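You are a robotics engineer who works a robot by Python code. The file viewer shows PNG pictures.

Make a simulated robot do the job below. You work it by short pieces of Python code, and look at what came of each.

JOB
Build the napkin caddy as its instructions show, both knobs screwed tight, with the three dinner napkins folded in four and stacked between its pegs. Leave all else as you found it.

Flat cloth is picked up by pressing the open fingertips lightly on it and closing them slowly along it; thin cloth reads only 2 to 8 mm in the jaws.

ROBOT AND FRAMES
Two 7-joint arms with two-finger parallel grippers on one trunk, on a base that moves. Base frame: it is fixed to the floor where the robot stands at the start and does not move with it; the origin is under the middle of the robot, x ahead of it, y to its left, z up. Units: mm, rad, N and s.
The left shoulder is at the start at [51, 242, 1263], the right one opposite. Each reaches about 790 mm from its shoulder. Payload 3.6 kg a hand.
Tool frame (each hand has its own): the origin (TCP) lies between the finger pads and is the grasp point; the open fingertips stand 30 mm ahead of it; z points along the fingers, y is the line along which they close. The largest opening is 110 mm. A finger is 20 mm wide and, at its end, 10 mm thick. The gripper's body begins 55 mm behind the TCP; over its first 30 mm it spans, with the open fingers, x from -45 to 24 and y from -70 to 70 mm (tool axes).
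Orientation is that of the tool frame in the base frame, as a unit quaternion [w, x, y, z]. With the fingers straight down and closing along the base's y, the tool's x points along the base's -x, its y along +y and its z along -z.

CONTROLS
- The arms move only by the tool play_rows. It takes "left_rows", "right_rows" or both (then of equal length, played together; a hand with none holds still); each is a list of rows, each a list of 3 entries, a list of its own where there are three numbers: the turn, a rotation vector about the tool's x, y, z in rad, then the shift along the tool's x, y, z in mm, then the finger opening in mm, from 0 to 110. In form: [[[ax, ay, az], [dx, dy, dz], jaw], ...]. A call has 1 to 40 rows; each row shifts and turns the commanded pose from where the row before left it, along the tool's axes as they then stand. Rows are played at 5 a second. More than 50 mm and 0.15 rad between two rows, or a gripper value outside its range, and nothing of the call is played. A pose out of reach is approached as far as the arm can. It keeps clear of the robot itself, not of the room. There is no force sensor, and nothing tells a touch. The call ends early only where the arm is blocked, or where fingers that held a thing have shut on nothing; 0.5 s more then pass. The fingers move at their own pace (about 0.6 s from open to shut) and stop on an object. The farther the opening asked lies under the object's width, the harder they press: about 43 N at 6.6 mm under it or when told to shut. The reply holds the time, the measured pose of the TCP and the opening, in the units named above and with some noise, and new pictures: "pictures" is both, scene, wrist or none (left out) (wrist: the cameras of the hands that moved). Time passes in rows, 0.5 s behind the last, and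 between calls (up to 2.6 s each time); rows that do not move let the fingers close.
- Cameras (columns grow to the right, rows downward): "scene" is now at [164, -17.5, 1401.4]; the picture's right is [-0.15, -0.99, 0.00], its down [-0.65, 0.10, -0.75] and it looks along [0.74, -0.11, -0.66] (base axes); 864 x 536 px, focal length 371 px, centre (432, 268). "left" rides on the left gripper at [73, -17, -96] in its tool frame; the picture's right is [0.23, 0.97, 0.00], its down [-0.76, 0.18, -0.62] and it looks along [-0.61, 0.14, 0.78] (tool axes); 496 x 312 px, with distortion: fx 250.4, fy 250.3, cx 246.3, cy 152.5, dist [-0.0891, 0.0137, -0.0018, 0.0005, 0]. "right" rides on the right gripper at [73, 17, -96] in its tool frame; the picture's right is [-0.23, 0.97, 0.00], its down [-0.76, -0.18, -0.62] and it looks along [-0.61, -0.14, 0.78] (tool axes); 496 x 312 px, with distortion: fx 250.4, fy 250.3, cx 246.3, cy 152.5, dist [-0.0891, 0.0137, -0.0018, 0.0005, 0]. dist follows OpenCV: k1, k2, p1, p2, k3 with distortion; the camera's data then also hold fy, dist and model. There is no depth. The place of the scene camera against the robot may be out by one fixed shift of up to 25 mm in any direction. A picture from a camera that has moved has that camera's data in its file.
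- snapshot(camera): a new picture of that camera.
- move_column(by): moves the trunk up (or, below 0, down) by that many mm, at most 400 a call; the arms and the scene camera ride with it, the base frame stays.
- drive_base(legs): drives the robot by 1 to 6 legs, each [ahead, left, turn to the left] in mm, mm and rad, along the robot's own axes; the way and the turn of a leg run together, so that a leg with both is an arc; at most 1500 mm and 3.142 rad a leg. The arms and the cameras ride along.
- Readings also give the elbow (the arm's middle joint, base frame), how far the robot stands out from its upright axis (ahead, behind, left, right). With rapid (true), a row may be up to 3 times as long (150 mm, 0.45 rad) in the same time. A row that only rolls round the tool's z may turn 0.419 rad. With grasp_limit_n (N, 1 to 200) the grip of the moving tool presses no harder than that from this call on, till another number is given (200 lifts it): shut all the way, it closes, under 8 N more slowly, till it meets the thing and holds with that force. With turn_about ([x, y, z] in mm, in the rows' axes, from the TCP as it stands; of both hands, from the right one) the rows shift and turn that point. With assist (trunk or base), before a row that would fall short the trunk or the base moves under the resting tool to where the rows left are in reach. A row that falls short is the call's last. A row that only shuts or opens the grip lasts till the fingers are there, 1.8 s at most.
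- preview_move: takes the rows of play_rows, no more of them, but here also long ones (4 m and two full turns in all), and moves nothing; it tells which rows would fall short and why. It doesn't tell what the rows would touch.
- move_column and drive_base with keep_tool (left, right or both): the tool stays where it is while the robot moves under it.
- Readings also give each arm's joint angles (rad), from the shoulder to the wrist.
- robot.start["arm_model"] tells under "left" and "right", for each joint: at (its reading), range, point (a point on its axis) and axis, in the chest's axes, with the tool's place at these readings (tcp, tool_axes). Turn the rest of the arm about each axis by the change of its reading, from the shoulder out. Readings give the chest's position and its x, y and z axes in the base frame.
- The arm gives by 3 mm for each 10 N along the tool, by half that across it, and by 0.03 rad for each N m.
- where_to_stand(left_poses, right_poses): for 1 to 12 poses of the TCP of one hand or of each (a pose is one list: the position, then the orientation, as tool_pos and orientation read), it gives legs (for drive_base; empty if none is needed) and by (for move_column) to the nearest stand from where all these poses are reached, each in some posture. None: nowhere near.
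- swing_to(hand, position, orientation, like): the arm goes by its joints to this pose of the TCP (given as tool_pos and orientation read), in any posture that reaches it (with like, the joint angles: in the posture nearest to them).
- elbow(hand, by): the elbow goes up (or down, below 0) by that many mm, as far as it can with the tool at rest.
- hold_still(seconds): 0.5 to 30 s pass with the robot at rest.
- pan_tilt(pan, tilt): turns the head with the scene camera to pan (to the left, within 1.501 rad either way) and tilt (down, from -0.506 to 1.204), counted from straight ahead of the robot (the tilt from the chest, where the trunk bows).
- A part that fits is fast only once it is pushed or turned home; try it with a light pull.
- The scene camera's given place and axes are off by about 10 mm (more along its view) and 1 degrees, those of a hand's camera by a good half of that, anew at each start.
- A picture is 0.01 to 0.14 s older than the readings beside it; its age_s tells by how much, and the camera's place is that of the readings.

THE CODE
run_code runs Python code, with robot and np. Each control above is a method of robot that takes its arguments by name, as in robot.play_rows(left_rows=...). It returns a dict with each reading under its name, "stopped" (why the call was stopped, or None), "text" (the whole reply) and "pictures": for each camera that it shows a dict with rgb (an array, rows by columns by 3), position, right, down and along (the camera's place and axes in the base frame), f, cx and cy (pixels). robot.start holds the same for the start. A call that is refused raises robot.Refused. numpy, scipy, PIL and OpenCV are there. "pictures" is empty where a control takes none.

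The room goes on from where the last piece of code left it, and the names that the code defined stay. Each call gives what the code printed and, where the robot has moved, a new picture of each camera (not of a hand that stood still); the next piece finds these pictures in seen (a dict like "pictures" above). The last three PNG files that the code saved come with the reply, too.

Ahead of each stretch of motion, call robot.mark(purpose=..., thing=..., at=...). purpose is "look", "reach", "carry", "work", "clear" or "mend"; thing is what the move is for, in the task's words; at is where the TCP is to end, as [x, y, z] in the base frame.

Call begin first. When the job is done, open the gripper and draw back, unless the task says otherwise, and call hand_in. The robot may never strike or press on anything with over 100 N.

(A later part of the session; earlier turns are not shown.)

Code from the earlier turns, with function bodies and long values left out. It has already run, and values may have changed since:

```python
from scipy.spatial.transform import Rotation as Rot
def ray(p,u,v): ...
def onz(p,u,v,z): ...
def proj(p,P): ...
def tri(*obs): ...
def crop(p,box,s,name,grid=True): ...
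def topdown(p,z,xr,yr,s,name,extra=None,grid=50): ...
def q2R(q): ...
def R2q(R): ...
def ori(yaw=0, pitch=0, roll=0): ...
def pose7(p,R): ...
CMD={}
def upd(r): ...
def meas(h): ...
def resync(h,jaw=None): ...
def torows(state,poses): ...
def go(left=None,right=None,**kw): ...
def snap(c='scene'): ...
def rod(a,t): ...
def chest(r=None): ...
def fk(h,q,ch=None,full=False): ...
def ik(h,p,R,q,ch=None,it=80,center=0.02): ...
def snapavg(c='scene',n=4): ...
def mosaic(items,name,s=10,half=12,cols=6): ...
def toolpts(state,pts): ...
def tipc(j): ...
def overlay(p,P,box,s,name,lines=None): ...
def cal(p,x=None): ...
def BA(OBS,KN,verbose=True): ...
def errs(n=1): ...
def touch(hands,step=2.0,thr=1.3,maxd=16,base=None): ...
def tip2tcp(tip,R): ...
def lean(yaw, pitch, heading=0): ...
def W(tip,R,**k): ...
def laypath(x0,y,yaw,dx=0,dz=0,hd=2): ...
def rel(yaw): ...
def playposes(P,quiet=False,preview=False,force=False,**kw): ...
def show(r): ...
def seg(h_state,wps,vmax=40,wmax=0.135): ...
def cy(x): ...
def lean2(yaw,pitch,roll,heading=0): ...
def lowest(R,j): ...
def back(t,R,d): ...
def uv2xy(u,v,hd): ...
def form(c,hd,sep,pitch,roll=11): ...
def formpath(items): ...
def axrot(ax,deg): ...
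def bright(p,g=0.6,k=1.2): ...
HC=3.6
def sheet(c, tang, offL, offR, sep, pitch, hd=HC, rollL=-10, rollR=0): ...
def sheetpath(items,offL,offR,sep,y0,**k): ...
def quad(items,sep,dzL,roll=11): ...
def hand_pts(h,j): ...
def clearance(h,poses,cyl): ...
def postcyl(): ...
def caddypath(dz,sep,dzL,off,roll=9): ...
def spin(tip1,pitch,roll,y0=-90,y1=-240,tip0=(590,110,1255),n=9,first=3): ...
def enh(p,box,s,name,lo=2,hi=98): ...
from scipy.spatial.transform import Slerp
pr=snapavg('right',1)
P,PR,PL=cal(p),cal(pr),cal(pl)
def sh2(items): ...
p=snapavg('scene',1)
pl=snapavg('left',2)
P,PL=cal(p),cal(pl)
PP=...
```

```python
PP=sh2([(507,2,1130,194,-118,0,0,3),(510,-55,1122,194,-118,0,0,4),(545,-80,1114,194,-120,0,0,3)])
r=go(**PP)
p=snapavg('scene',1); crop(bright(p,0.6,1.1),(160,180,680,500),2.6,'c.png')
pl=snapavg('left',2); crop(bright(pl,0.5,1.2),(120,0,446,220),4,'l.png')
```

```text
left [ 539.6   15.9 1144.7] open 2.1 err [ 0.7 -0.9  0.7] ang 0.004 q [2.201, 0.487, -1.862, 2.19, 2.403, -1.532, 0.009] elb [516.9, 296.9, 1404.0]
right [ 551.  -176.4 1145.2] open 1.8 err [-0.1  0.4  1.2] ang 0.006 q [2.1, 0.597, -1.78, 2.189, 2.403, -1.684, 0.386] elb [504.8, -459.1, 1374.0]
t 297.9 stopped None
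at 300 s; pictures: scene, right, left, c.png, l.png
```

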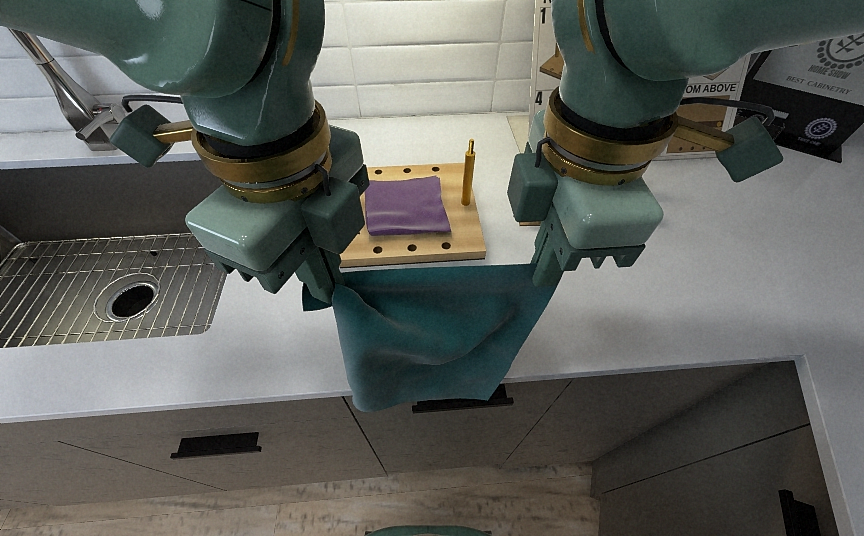

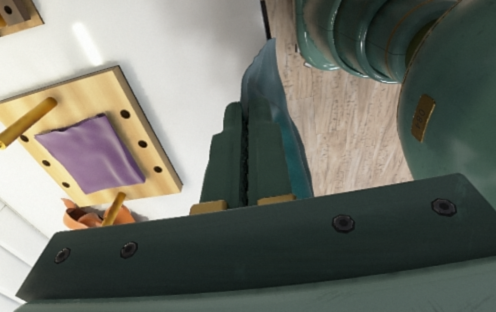

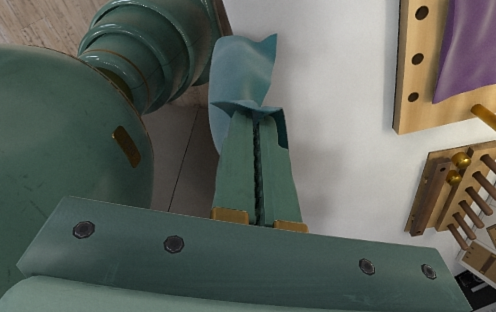

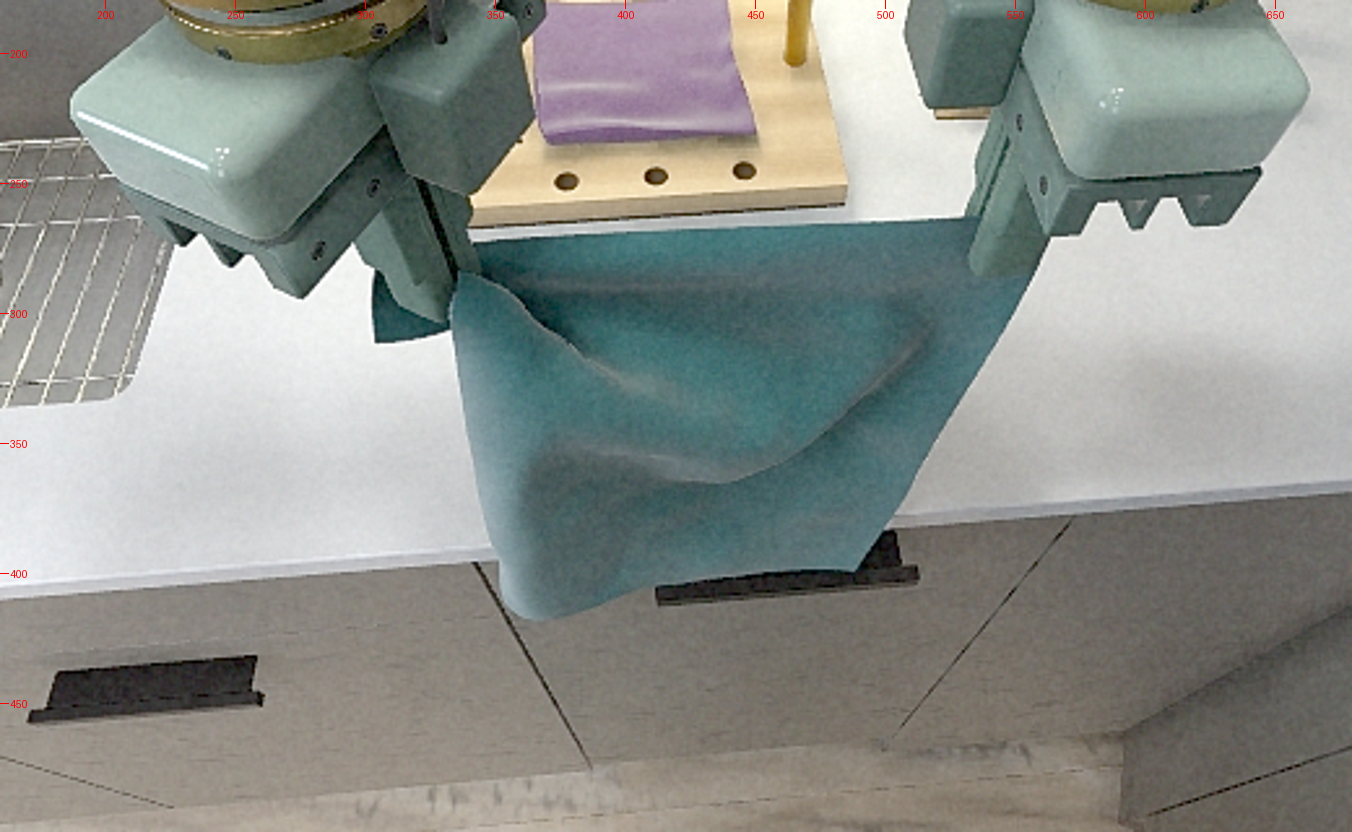

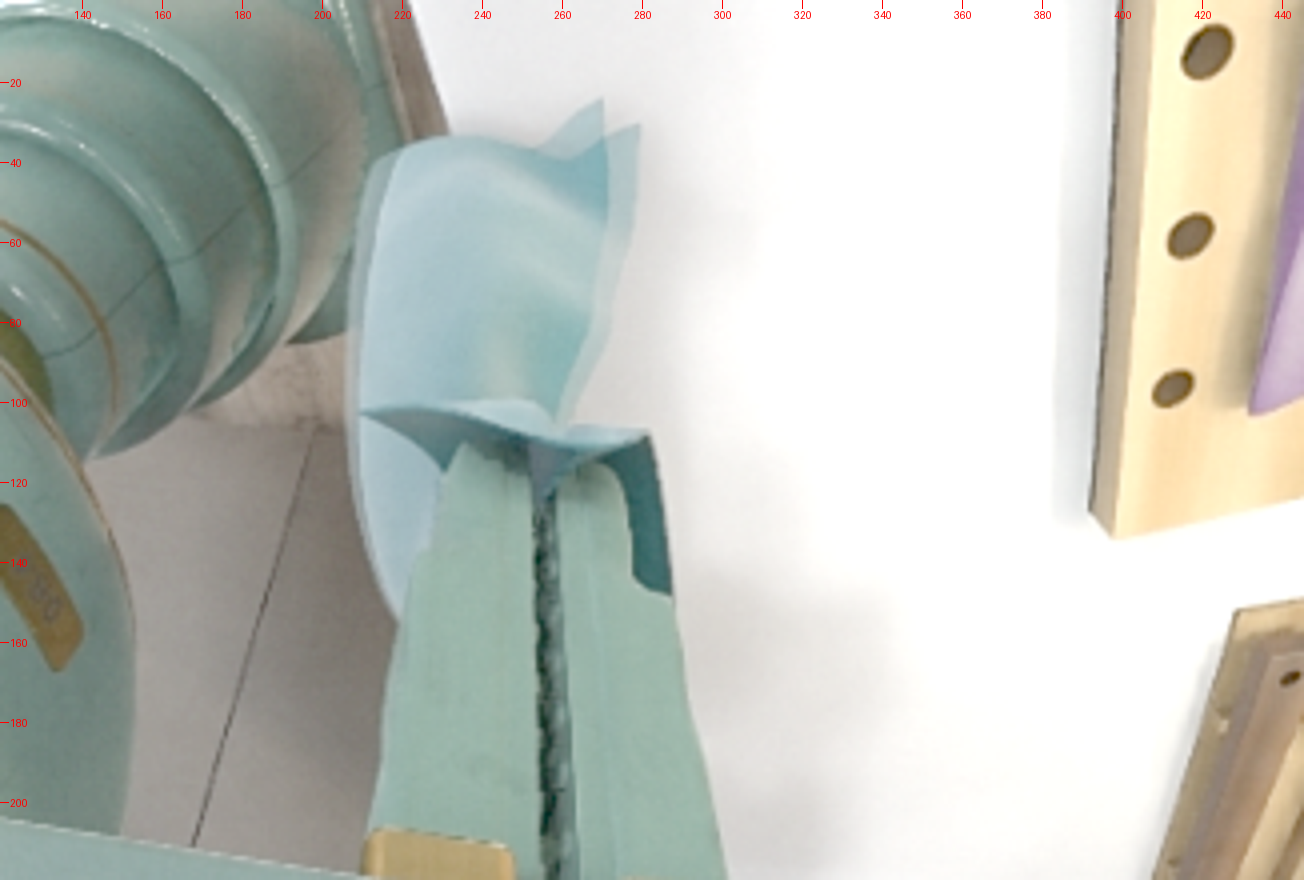

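```python
robot.mark(purpose='mend',thing='teal napkin (take the left corner flat)',at=[590,20,1065])
RL0=CMD['left'][1]; RR0=CMD['right'][1]
tL0=CMD['left'][0]+RL0.apply([0,0,30]); tR0=CMD['right'][0]+RR0.apply([0,0,30])
RL1=lean2(-90,0,-70,0); RR1=lean2(90,10,0,0)
tR1=np.array([595,-130,1262.]); d0=tL0-tR0; d1=np.array([-5,95,-165.])
L=[];Rr=[];N=11
for i in range(1,N+1):
    t=i/N; s=0.5*(0.5-0.5*np.cos(np.pi*t))+0.5*t
    tr=tR0+(tR1-tR0)*s; d=d0*(1-s)+d1*s; d=d/np.linalg.norm(d)*191
    L.append(W(tr+d,Slerp([0,1],Rot.concatenate([RL0,RL1]))(s),n=1)); Rr.append(W(tr,Slerp([0,1],Rot.concatenate([RR0,RR1]))(s),n=1))
print(len(seg(CMD['left'],L)),len(seg(CMD['right'],Rr)))
# hand-to-hand clearance
from scipy.spatial import cKDTree
def hh(L,Rr):
    a=seg(CMD['left'],L);b=seg(CMD['right'],Rr); n=max(len(a),len(b)); a+= [a[-1]]*(n-len(a)); b+=[b[-1]]*(n-len(b))
    return [round(cKDTree(x[0]+x[1].apply(hand_pts('left',x[2]))).query(y[0]+y[1].apply(hand_pts('right',y[2])))[0].min()) for x,y in zip(a,b)]
print(hh(L,Rr))
go(left=L,right=Rr,preview=True)
```

```text
12 11
[98, 106, 117, 130, 145, 155, 162, 166, 171, 175, 177, 175]
every row is in reach
at 300 s; pictures: scene
```

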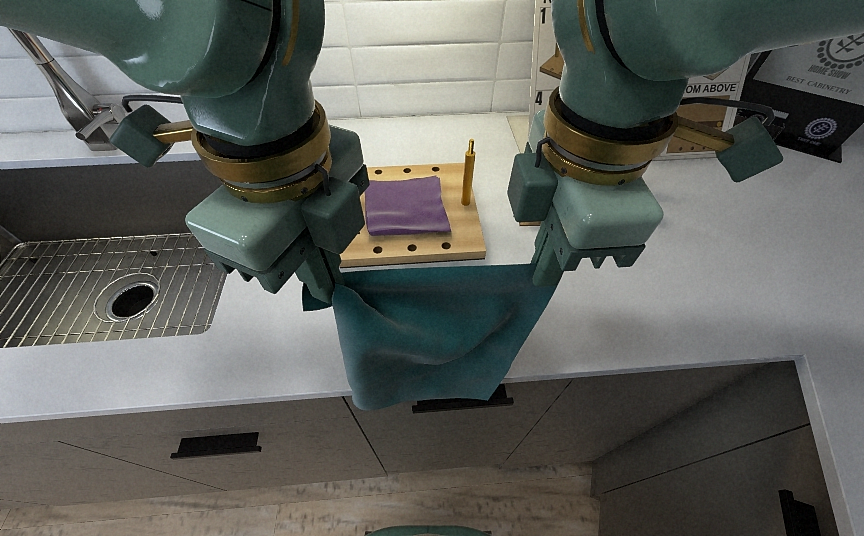

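```python
L=[];Rr=[];N=12
for i in range(1,N+1):
    t=i/N; s=0.4*(0.5-0.5*np.cos(np.pi*t))+0.6*t
    tr=tR0+(tR1-tR0)*s; d=d0*(1-s)+d1*s; d=d/np.linalg.norm(d)*191
    L.append(W(tr+d,Slerp([0,1],Rot.concatenate([RL0,RL1]))(s),n=1)); Rr.append(W(tr,Slerp([0,1],Rot.concatenate([RR0,RR1]))(s),n=1))
L+=[dict(j=40,n=3),W([590,10,1072],lean2(-90,0,-75,0),j=42,n=3)]
r=go(left=L,right=Rr)
r=upd(robot.hold_still(seconds=1.5))
p=snapavg('scene',1); crop(bright(p,0.6,1.1),(280,40,640,400),3.4,'c.png')
pl=snapavg('left',1); crop(bright(pl,0.5,1.2),(120,0,400,220),4,'l.png')
pr=snapavg('right',1); crop(bright(pr,0.5,1.2),(120,0,400,220),4,'r.png')
```

```text
left [ 590.9   38.2 1080.8] open 43.0 err [ 0.9 -0.8  1. ] ang 0.005 q [1.044, 1.101, -1.299, 2.079, 2.656, -0.7, -1.215] elb [407.9, 443.0, 1174.1]
right [ 588.5 -128.6 1292.4] open 1.8 err [-1.3  1.4  0.9] ang 0.009 q [2.395, 0.414, -1.691, 1.848, 2.688, -1.873, 0.4] elb [477.1, -406.0, 1459.9]
t 304.8 stopped None
at 307 s; pictures: scene, right, left, c.png, l.png, r.png
```

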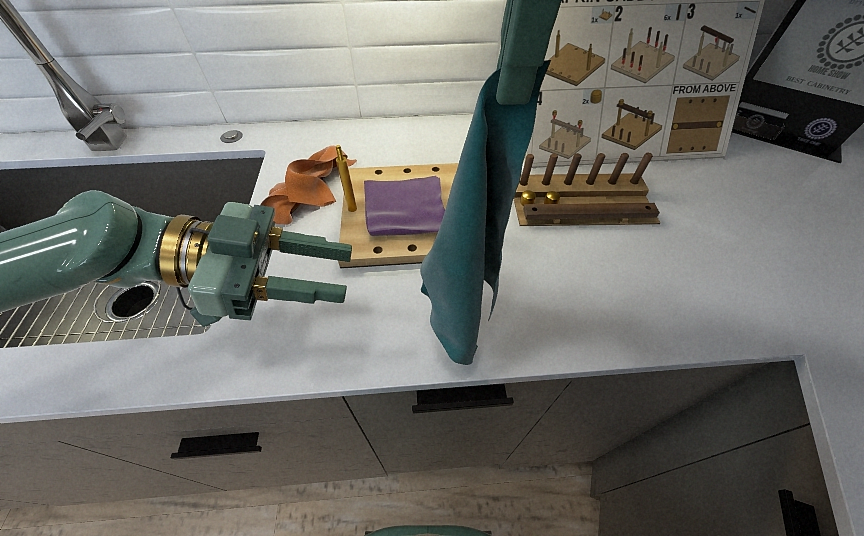

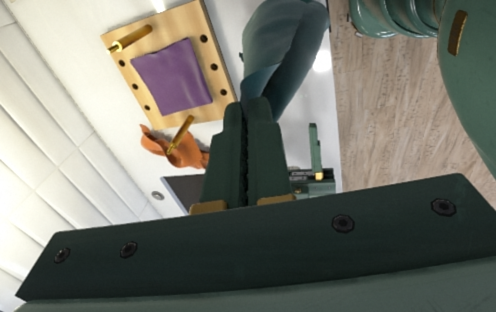

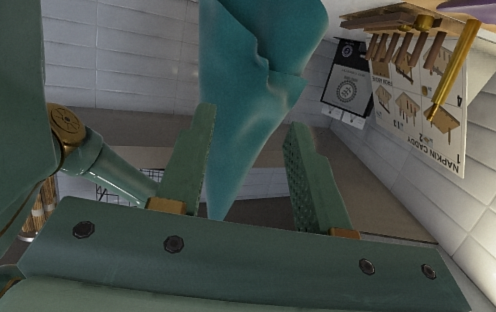

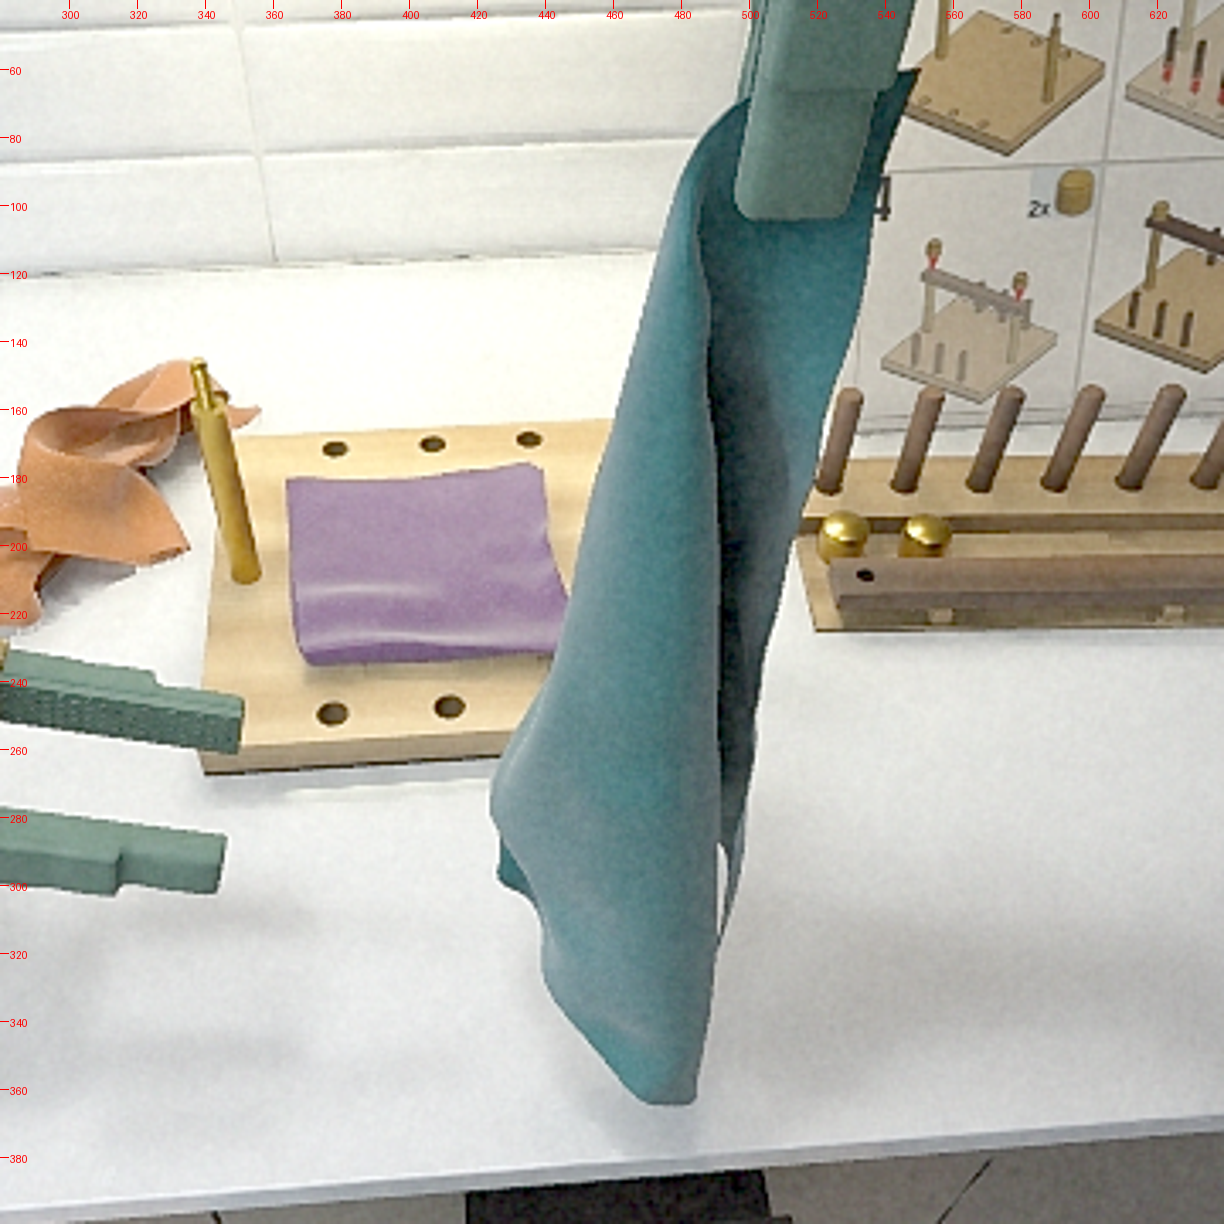

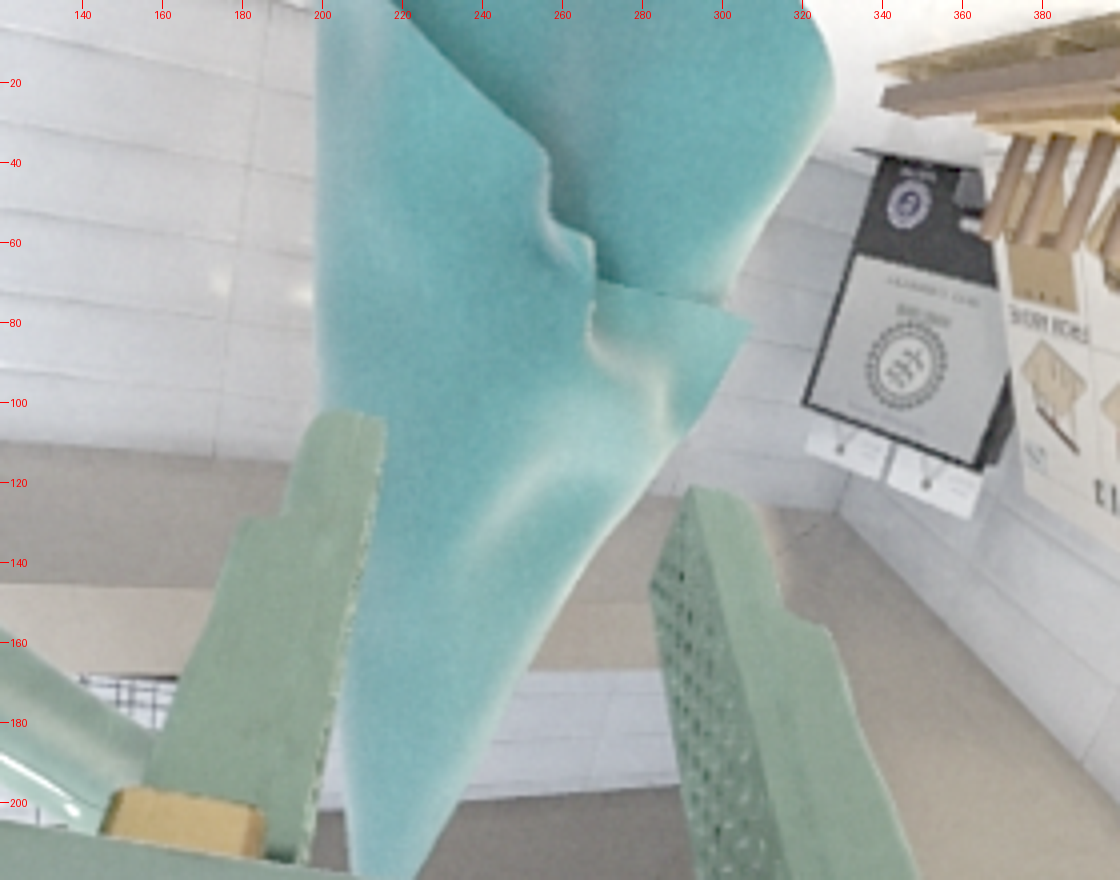

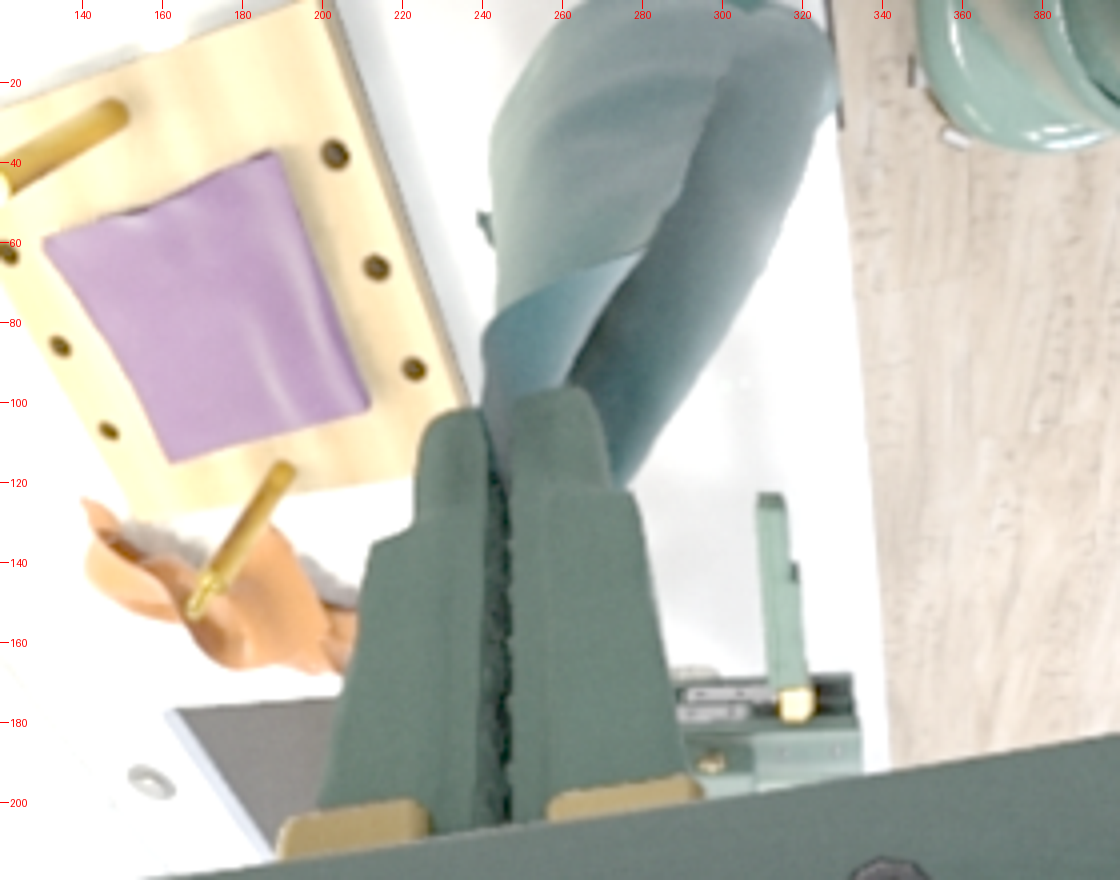

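```python
P,PR,PL=cal(p),cal(pr),cal(pl)
X,e=tri((PL,308,81),(PR,239,53)); print('T1',X,e,proj(P,X))
print('kink',tri((PL,266,82),(P,424,275)), tri((PL,267,60),(P,426,298)), tri((PL,255,37),(P,439,325)))
print('T3',onz(P,490,320,1010))
```

```text
T1 [ 650.5  -98.7 1050.1] [1.4, 1.4] [447.82 241.1 ]
kink (array([ 601.6,  -69.3, 1054.5]), [3.2, 3.2]) (array([ 592.5,  -70.4, 1033.7]), [9.6, 9.6]) (array([ 574.4,  -85.1, 1015.9]), [15.4, 15.4])
T3 [ 565.25 -144.08 1010.  ]
at 307 s; pictures: none, as the robot has not moved
```

```python
robot.mark(purpose='mend',thing='teal napkin (turn the corner to the left hand)',at=[615,-112,1292])
Rr=[]
N=14
for i in range(1,N+1):
    t=i/N
    Rr.append(W(np.array([595,-130,1262.])+np.array([25,18,0])*t,lean2(90+112*t,10,0,0),n=1))
r=go(right=Rr)
r=upd(robot.hold_still(seconds=1.0))
p=snapavg('scene',1); crop(bright(p,0.6,1.1),(280,40,640,400),3.4,'c.png')
pl=snapavg('left',1); crop(bright(pl,0.5,1.2),(120,0,400,220),4,'l.png')
pr=snapavg('right',1); crop(bright(pr,0.5,1.2),(120,0,400,220),4,'r.png')
```

```text
left [ 590.8   38.2 1080.9] open 43.0 err [ 0.8 -0.8  1.1] ang 0.005 q [1.047, 1.103, -1.3, 2.08, 2.655, -0.698, -1.213] elb [408.0, 442.8, 1173.1]
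right [ 614.  -110.3 1292.8] open 1.8 err [-0.8  1.7  1.3] ang 0.006 q [2.042, 0.318, -1.311, 1.721, 2.707, -2.361, -1.196] elb [535.9, -378.9, 1384.1]
t 310.8 stopped None
at 313 s; pictures: scene, right, c.png, l.png, r.png
```

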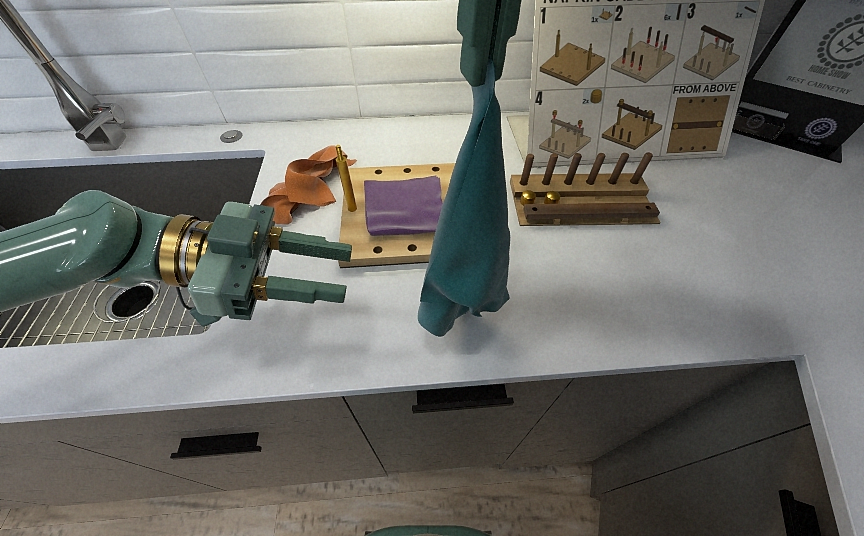

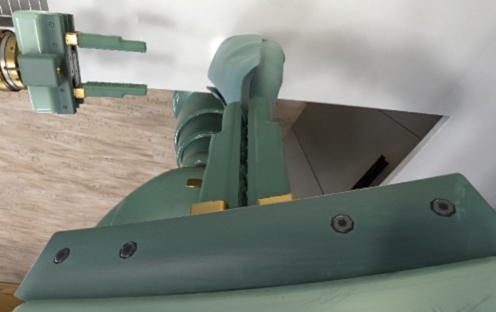

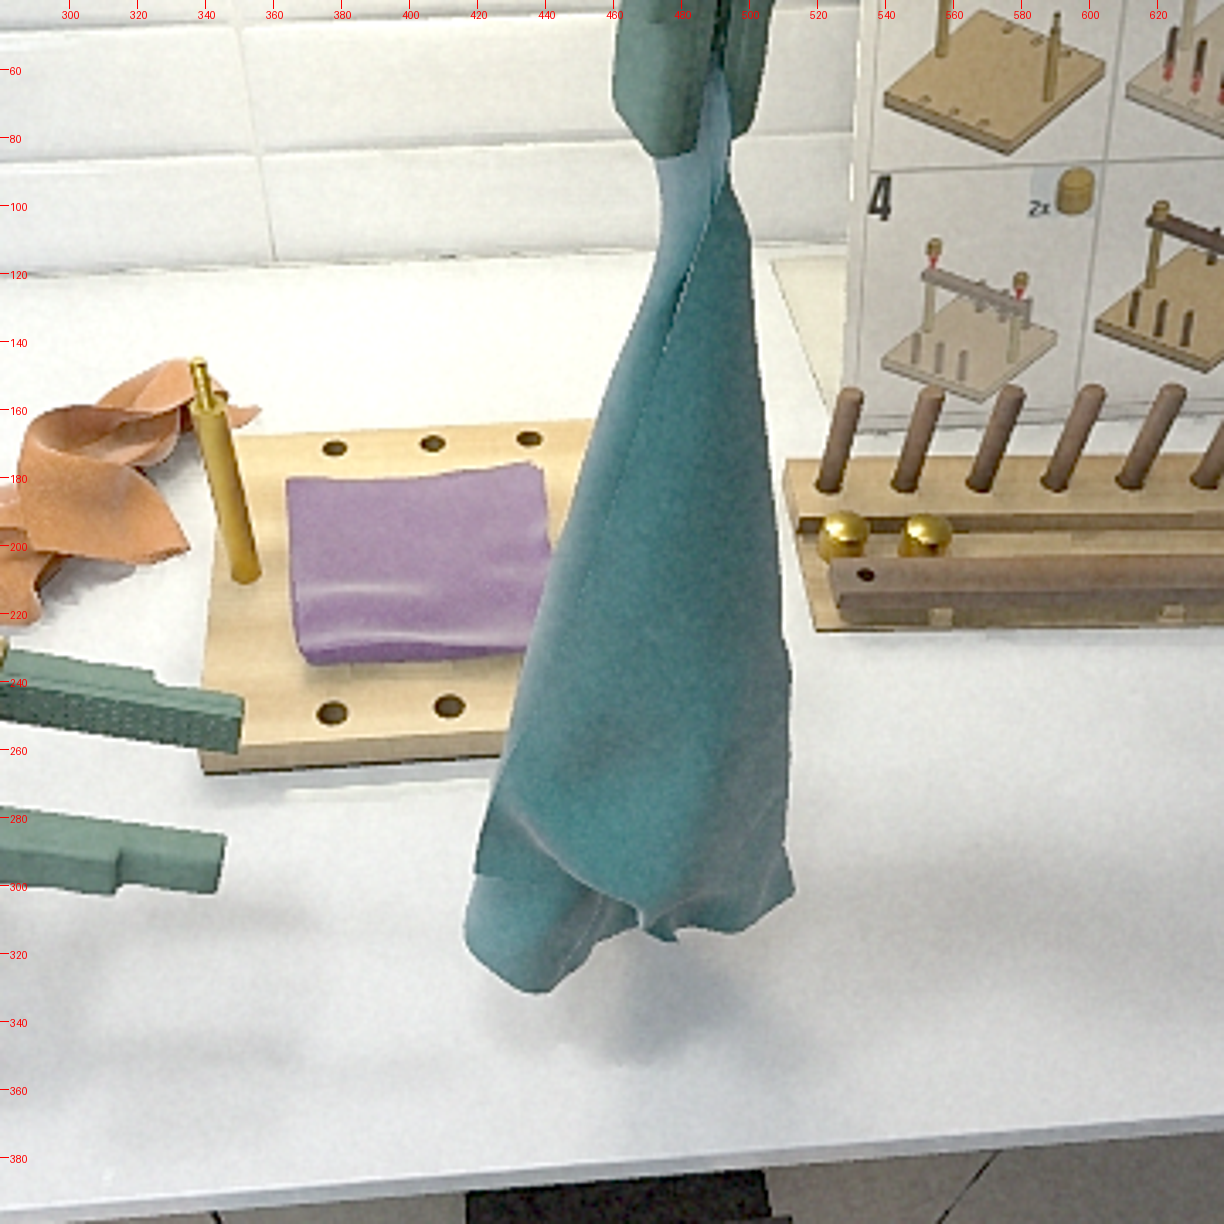

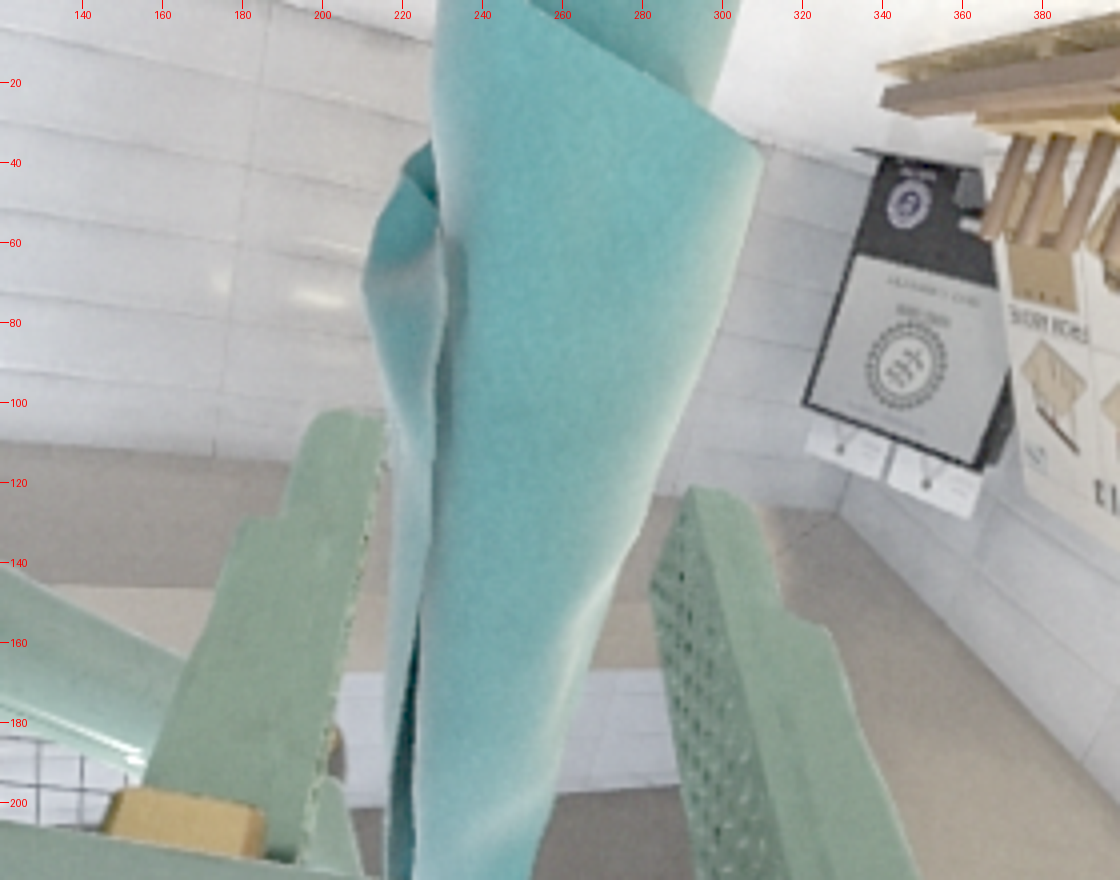

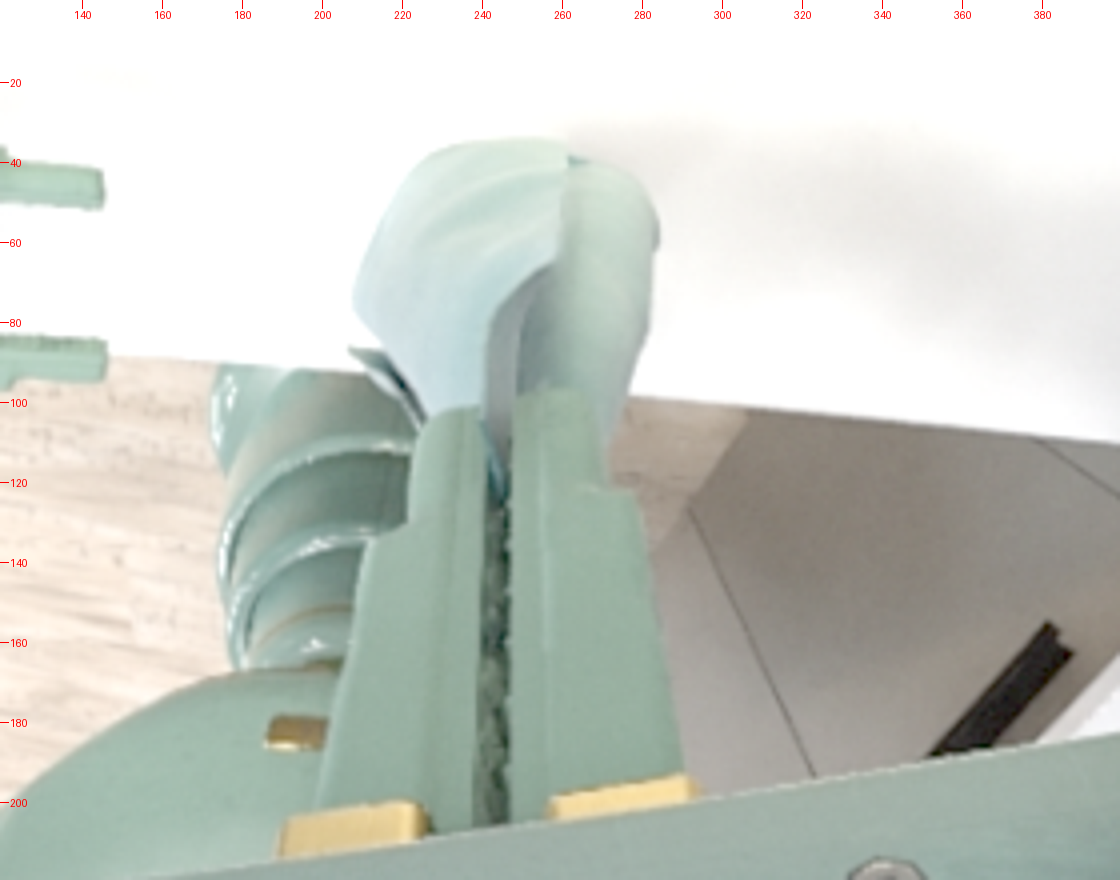

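```python
p=snapavg('scene',2);pl=snapavg('left',2);pr=snapavg('right',2)
P,PR,PL=cal(p),cal(pr),cal(pl)
enh(p,(400,230,500,340),9,'c.png',1,60); enh(pl,(195,20,265,160),8,'l.png',1,75); enh(pr,(190,55,250,115),12,'r.png',1,60)
X,e=tri((P,419.5,297),(PL,229,57),(PR,207,86)); print('T1',X,e,proj(P,X),proj(PL,X),proj(PR,X))
```

```text
T1 [ 571.6  -64.4 1044.9] [3.1, 2.8, 0.7] [419.14 299.92] [231.21  59.93] [207.41  85.66]
at 313 s; pictures: c.png, l.png, r.png
```

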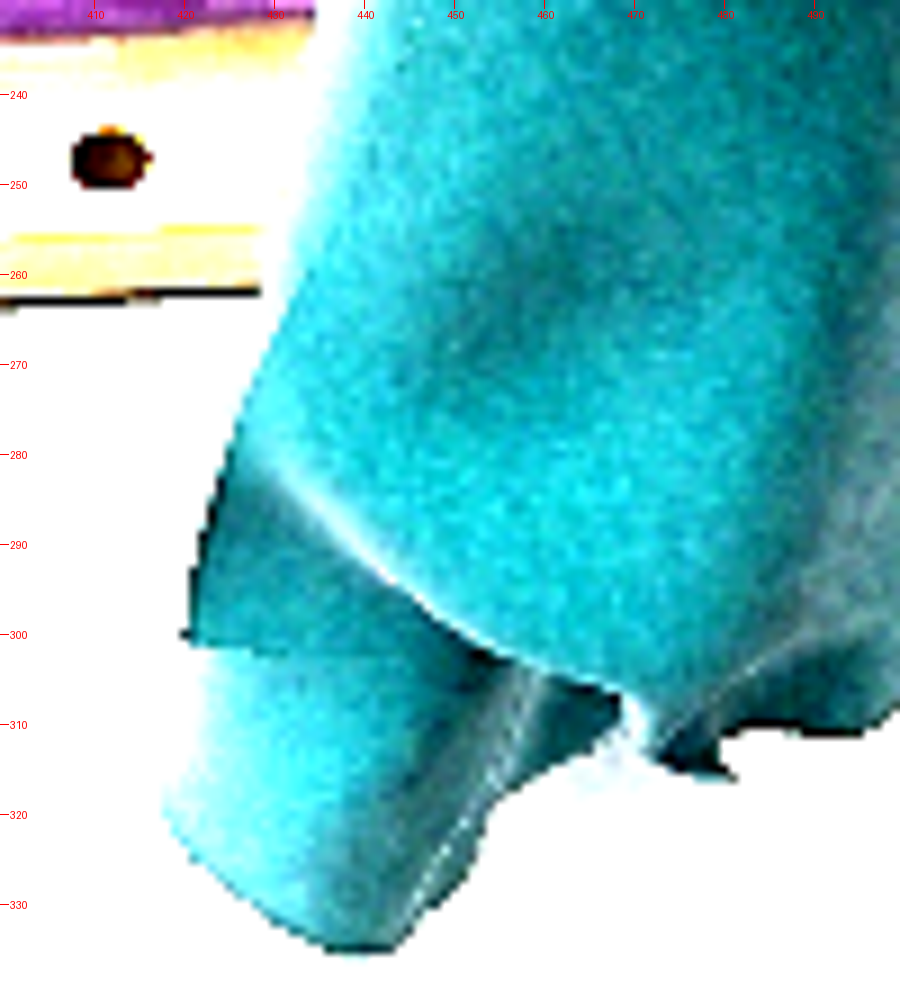

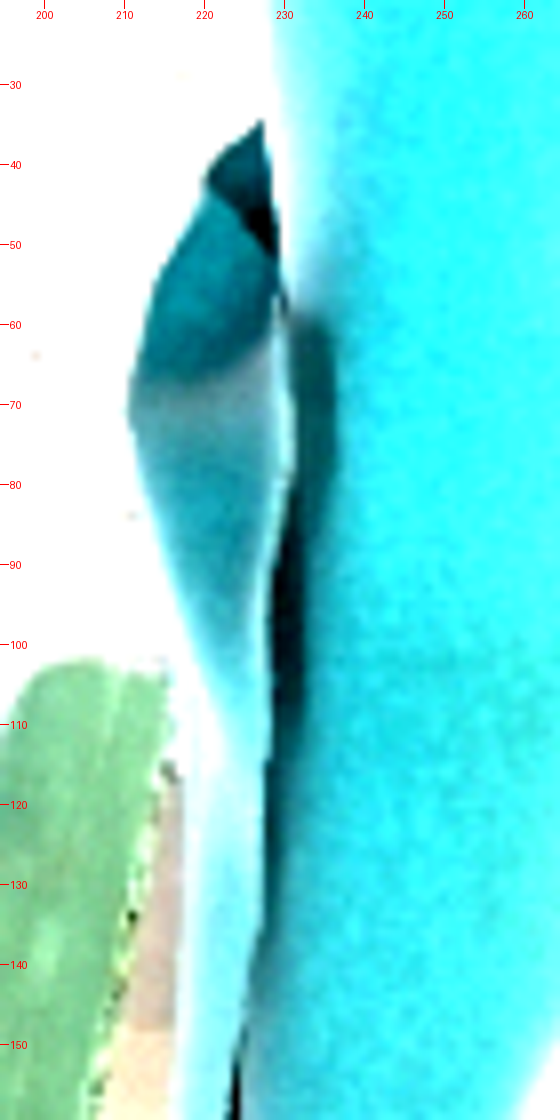

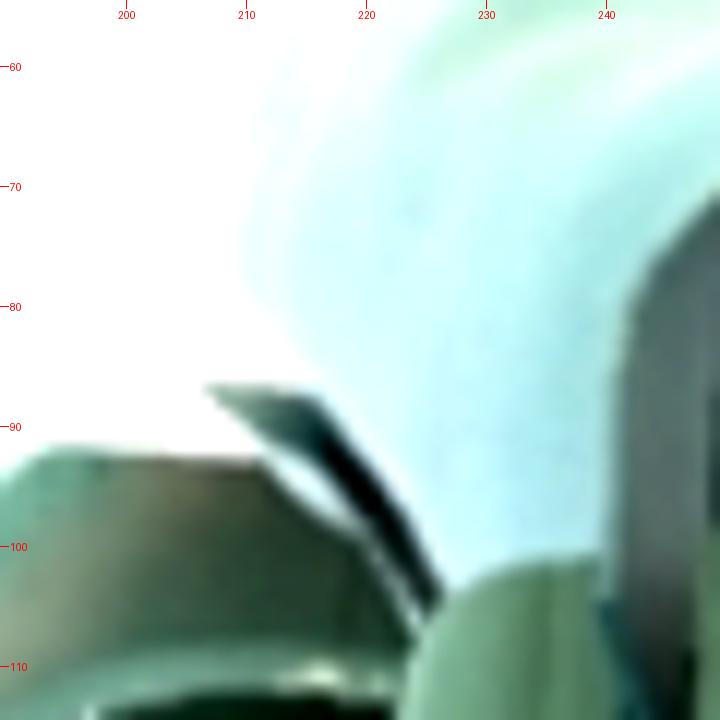

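```python
robot.mark(purpose='reach',thing='teal napkin corner',at=[565,-45,1067])
RG=lean2(-90,0,-80,-18)
yv=RG.apply([0,1,0]); zv=RG.apply([0,0,1]); print(yv,zv)
far=np.array([580,-52,1063.])   # inner face of far fingertip
r=go(left=[W(far-yv*21.5-zv*25,RG,n=3),W(far-yv*21.5,RG,n=2),dict(n=1)])
p=snapavg('scene',2);pl=snapavg('left',2);pr=snapavg('right',2)
P,PR,PL=cal(p),cal(pr),cal(pl)
crop(bright(p),(360,230,500,350),8,'c.png'); crop(bright(pl),(180,30,360,200),6,'l.png'); crop(bright(pr,0.8,1),(150,50,260,130),10,'r.png')
```

```text
[ 0.95 -0.31 -0.  ] [-0.3  -0.94 -0.17]
left [ 569.2  -18.3 1069.7] open 43.0 err [ 0.5 -1.   1.5] ang 0.004 q [0.86, 0.798, -1.073, 1.899, 2.653, -1.11, -1.084] elb [442.0, 382.0, 1102.9]
right [ 613.6 -110.4 1293.3] open 1.8 err [-1.2  1.6  1.8] ang 0.005 q [2.042, 0.316, -1.311, 1.723, 2.707, -2.361, -1.194] elb [535.9, -378.9, 1384.1]
t 314.0 stopped None
at 314 s; pictures: scene, left, c.png, l.png, r.png
```

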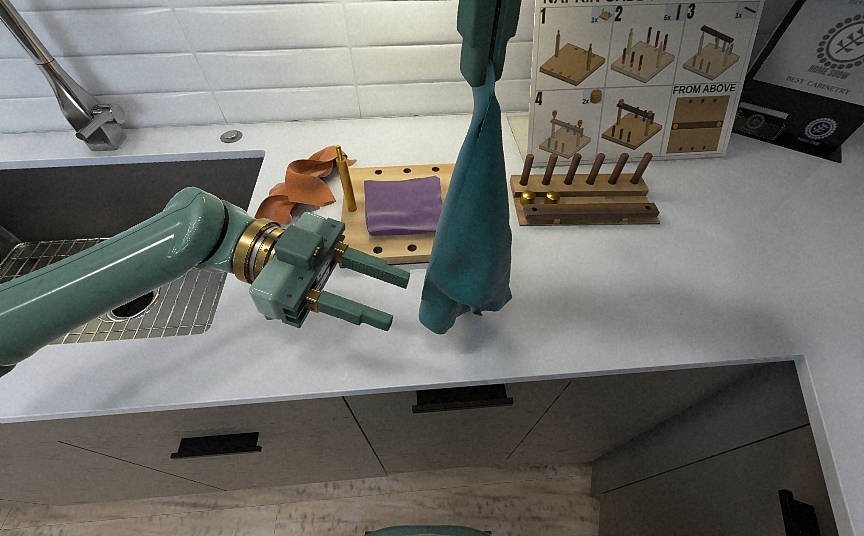

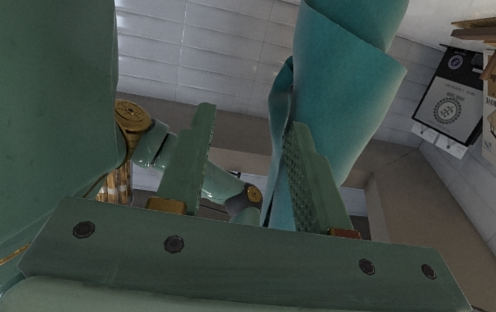

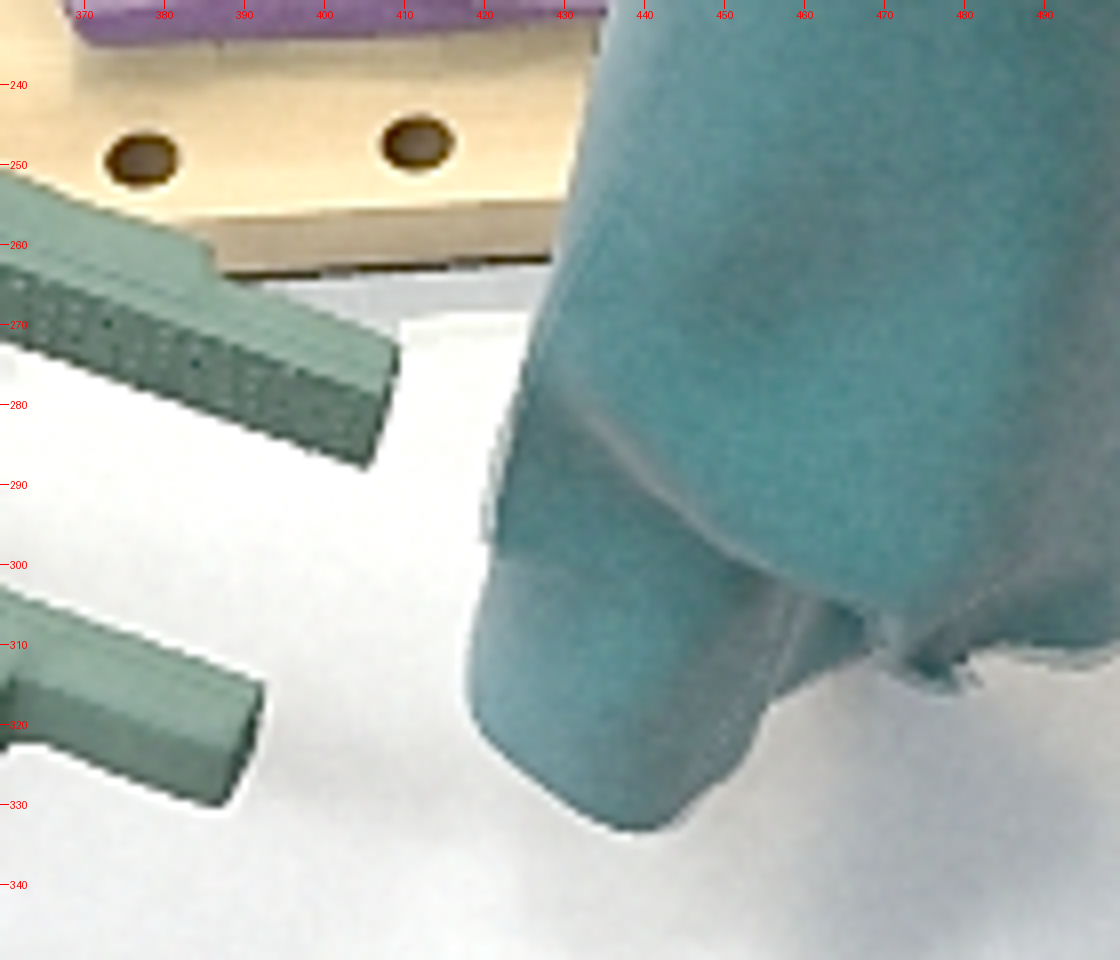

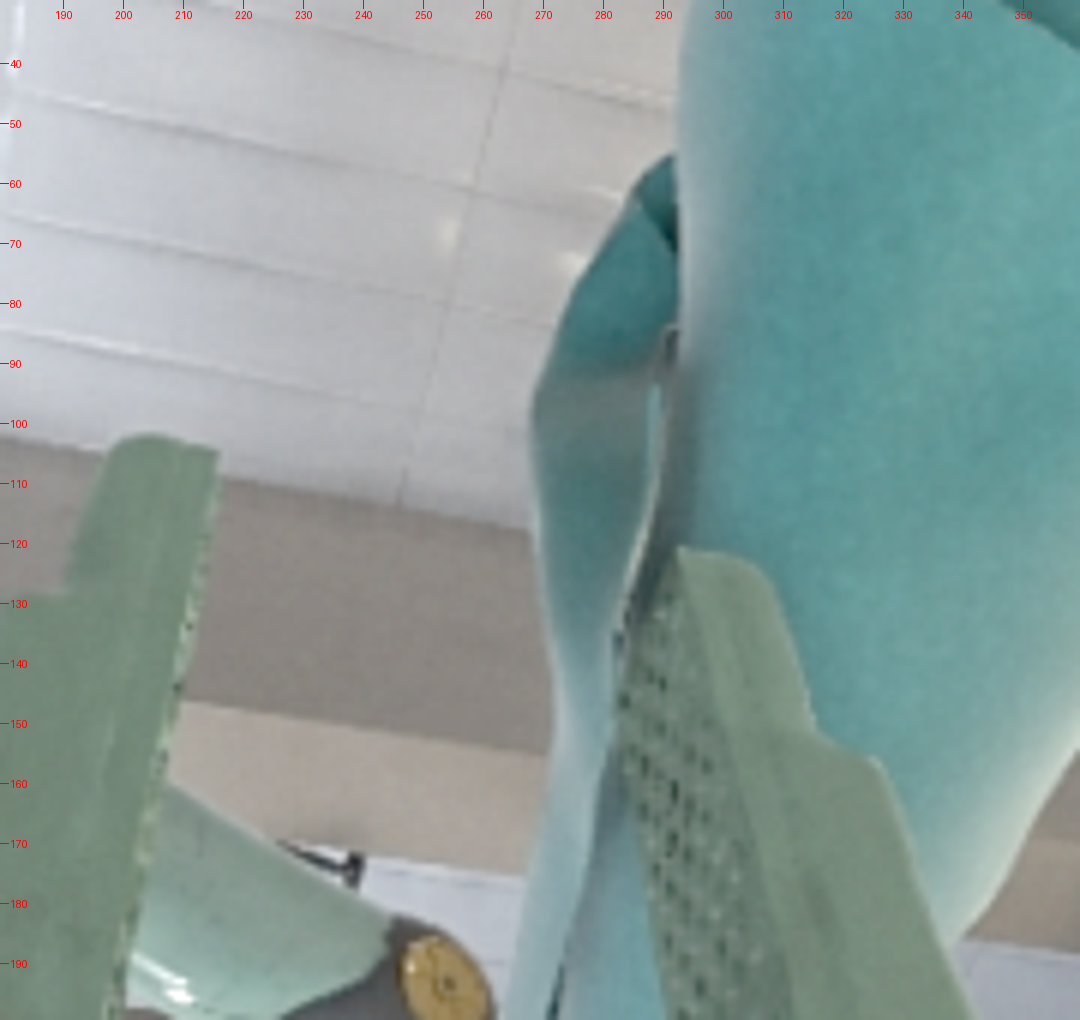

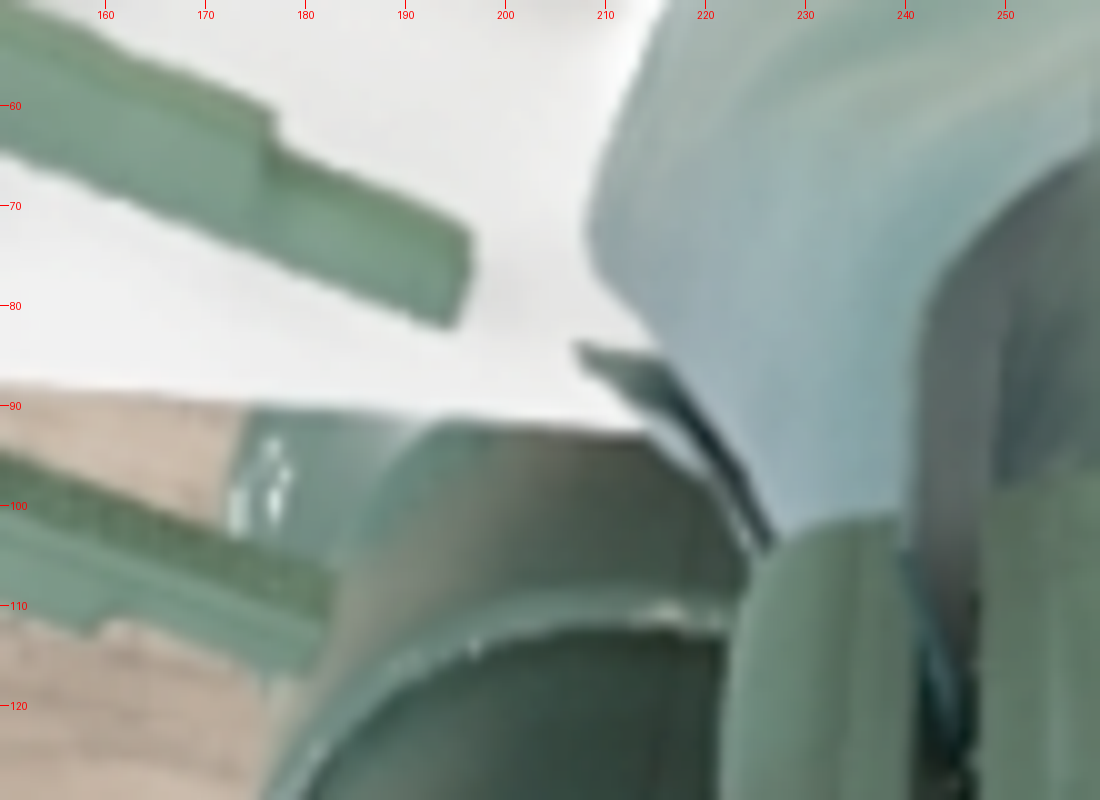

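```python
pp,RR_,j=meas('left')
X,e=tri((P,420,297),(PL,291.5,87),(PR,207,84)); print('T1',X,e,RR_.inv().apply(X-pp).round(1))
# finger corners by triangulation of scene+left
for a,b in [((405.5,288),(293,120.5)),((407.5,279),(282,143))]:
    Y,e=tri((P,*a),(PL,*b)); print('finger',Y,e,RR_.inv().apply(Y-pp).round(1))
# edge point: scene (424,280) along the left image's edge
for v in (100,110,120,130,140):
    u=np.interp(v,[87,100,110,120,135,150],[291.5,290,289,286.5,283,281.5])
    for sv,su in [(290,421),(283,423),(276,425.5),(270,427.5)]:
        Y,e=tri((P,su,sv),(PL,u,v))
        if e[0]<2.2: print(v,sv,Y,e,RR_.inv().apply(Y-pp).round(1))
```

```text
T1 [ 574.4  -64.6 1042.2] [2.5, 1.9, 1.5] [19.8 19.3 46.5]
finger [ 580.6  -50.2 1055.4] [0.2, 0.2] [ 9.5 20.7 28.9]
finger [ 579.1  -53.4 1072.6] [0.5, 0.5] [-8.1 20.3 29.3]
110 290 [ 576.7  -66.8 1055.4] [0.6, 0.6] [ 6.5 22.2 45.6]
120 290 [ 575.5  -66.6 1060.8] [1.4, 1.4] [ 1.2 21.  44.8]
120 283 [ 578.1  -69.3 1063.8] [2.0, 2.0] [-2.1 24.3 46. ]
130 283 [ 576.9  -69.  1069.4] [0.2, 0.2] [-7.6 23.1 45.1]
140 276 [ 578.4  -71.9 1078.2] [0.5, 0.5] [-16.7  25.5  45.9]
at 314 s; pictures: none, as the robot has not moved
```

```python
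robot.mark(purpose='reach',thing='teal napkin corner',at=[560,-53,1062])
T=lambda *v: RG.apply(v)
r=go(left=[dict(d=T(1,7.5,8),n=1),dict(d=T(0,0,15),n=2),dict(d=T(0,-10,5),n=2),dict(d=T(0,-5,8),n=2),dict(n=1)],quiet=True)
p=snapavg('scene',1);pl=snapavg('left',1);pr=snapavg('right',1)
crop(bright(p),(360,230,500,350),8,'c.png'); crop(bright(pl),(180,30,360,200),6,'l.png'); crop(bright(pr,0.8,1),(150,50,260,130),10,'r.png')
```

```text
at 318 s; pictures: scene, left, c.png, l.png, r.png
```

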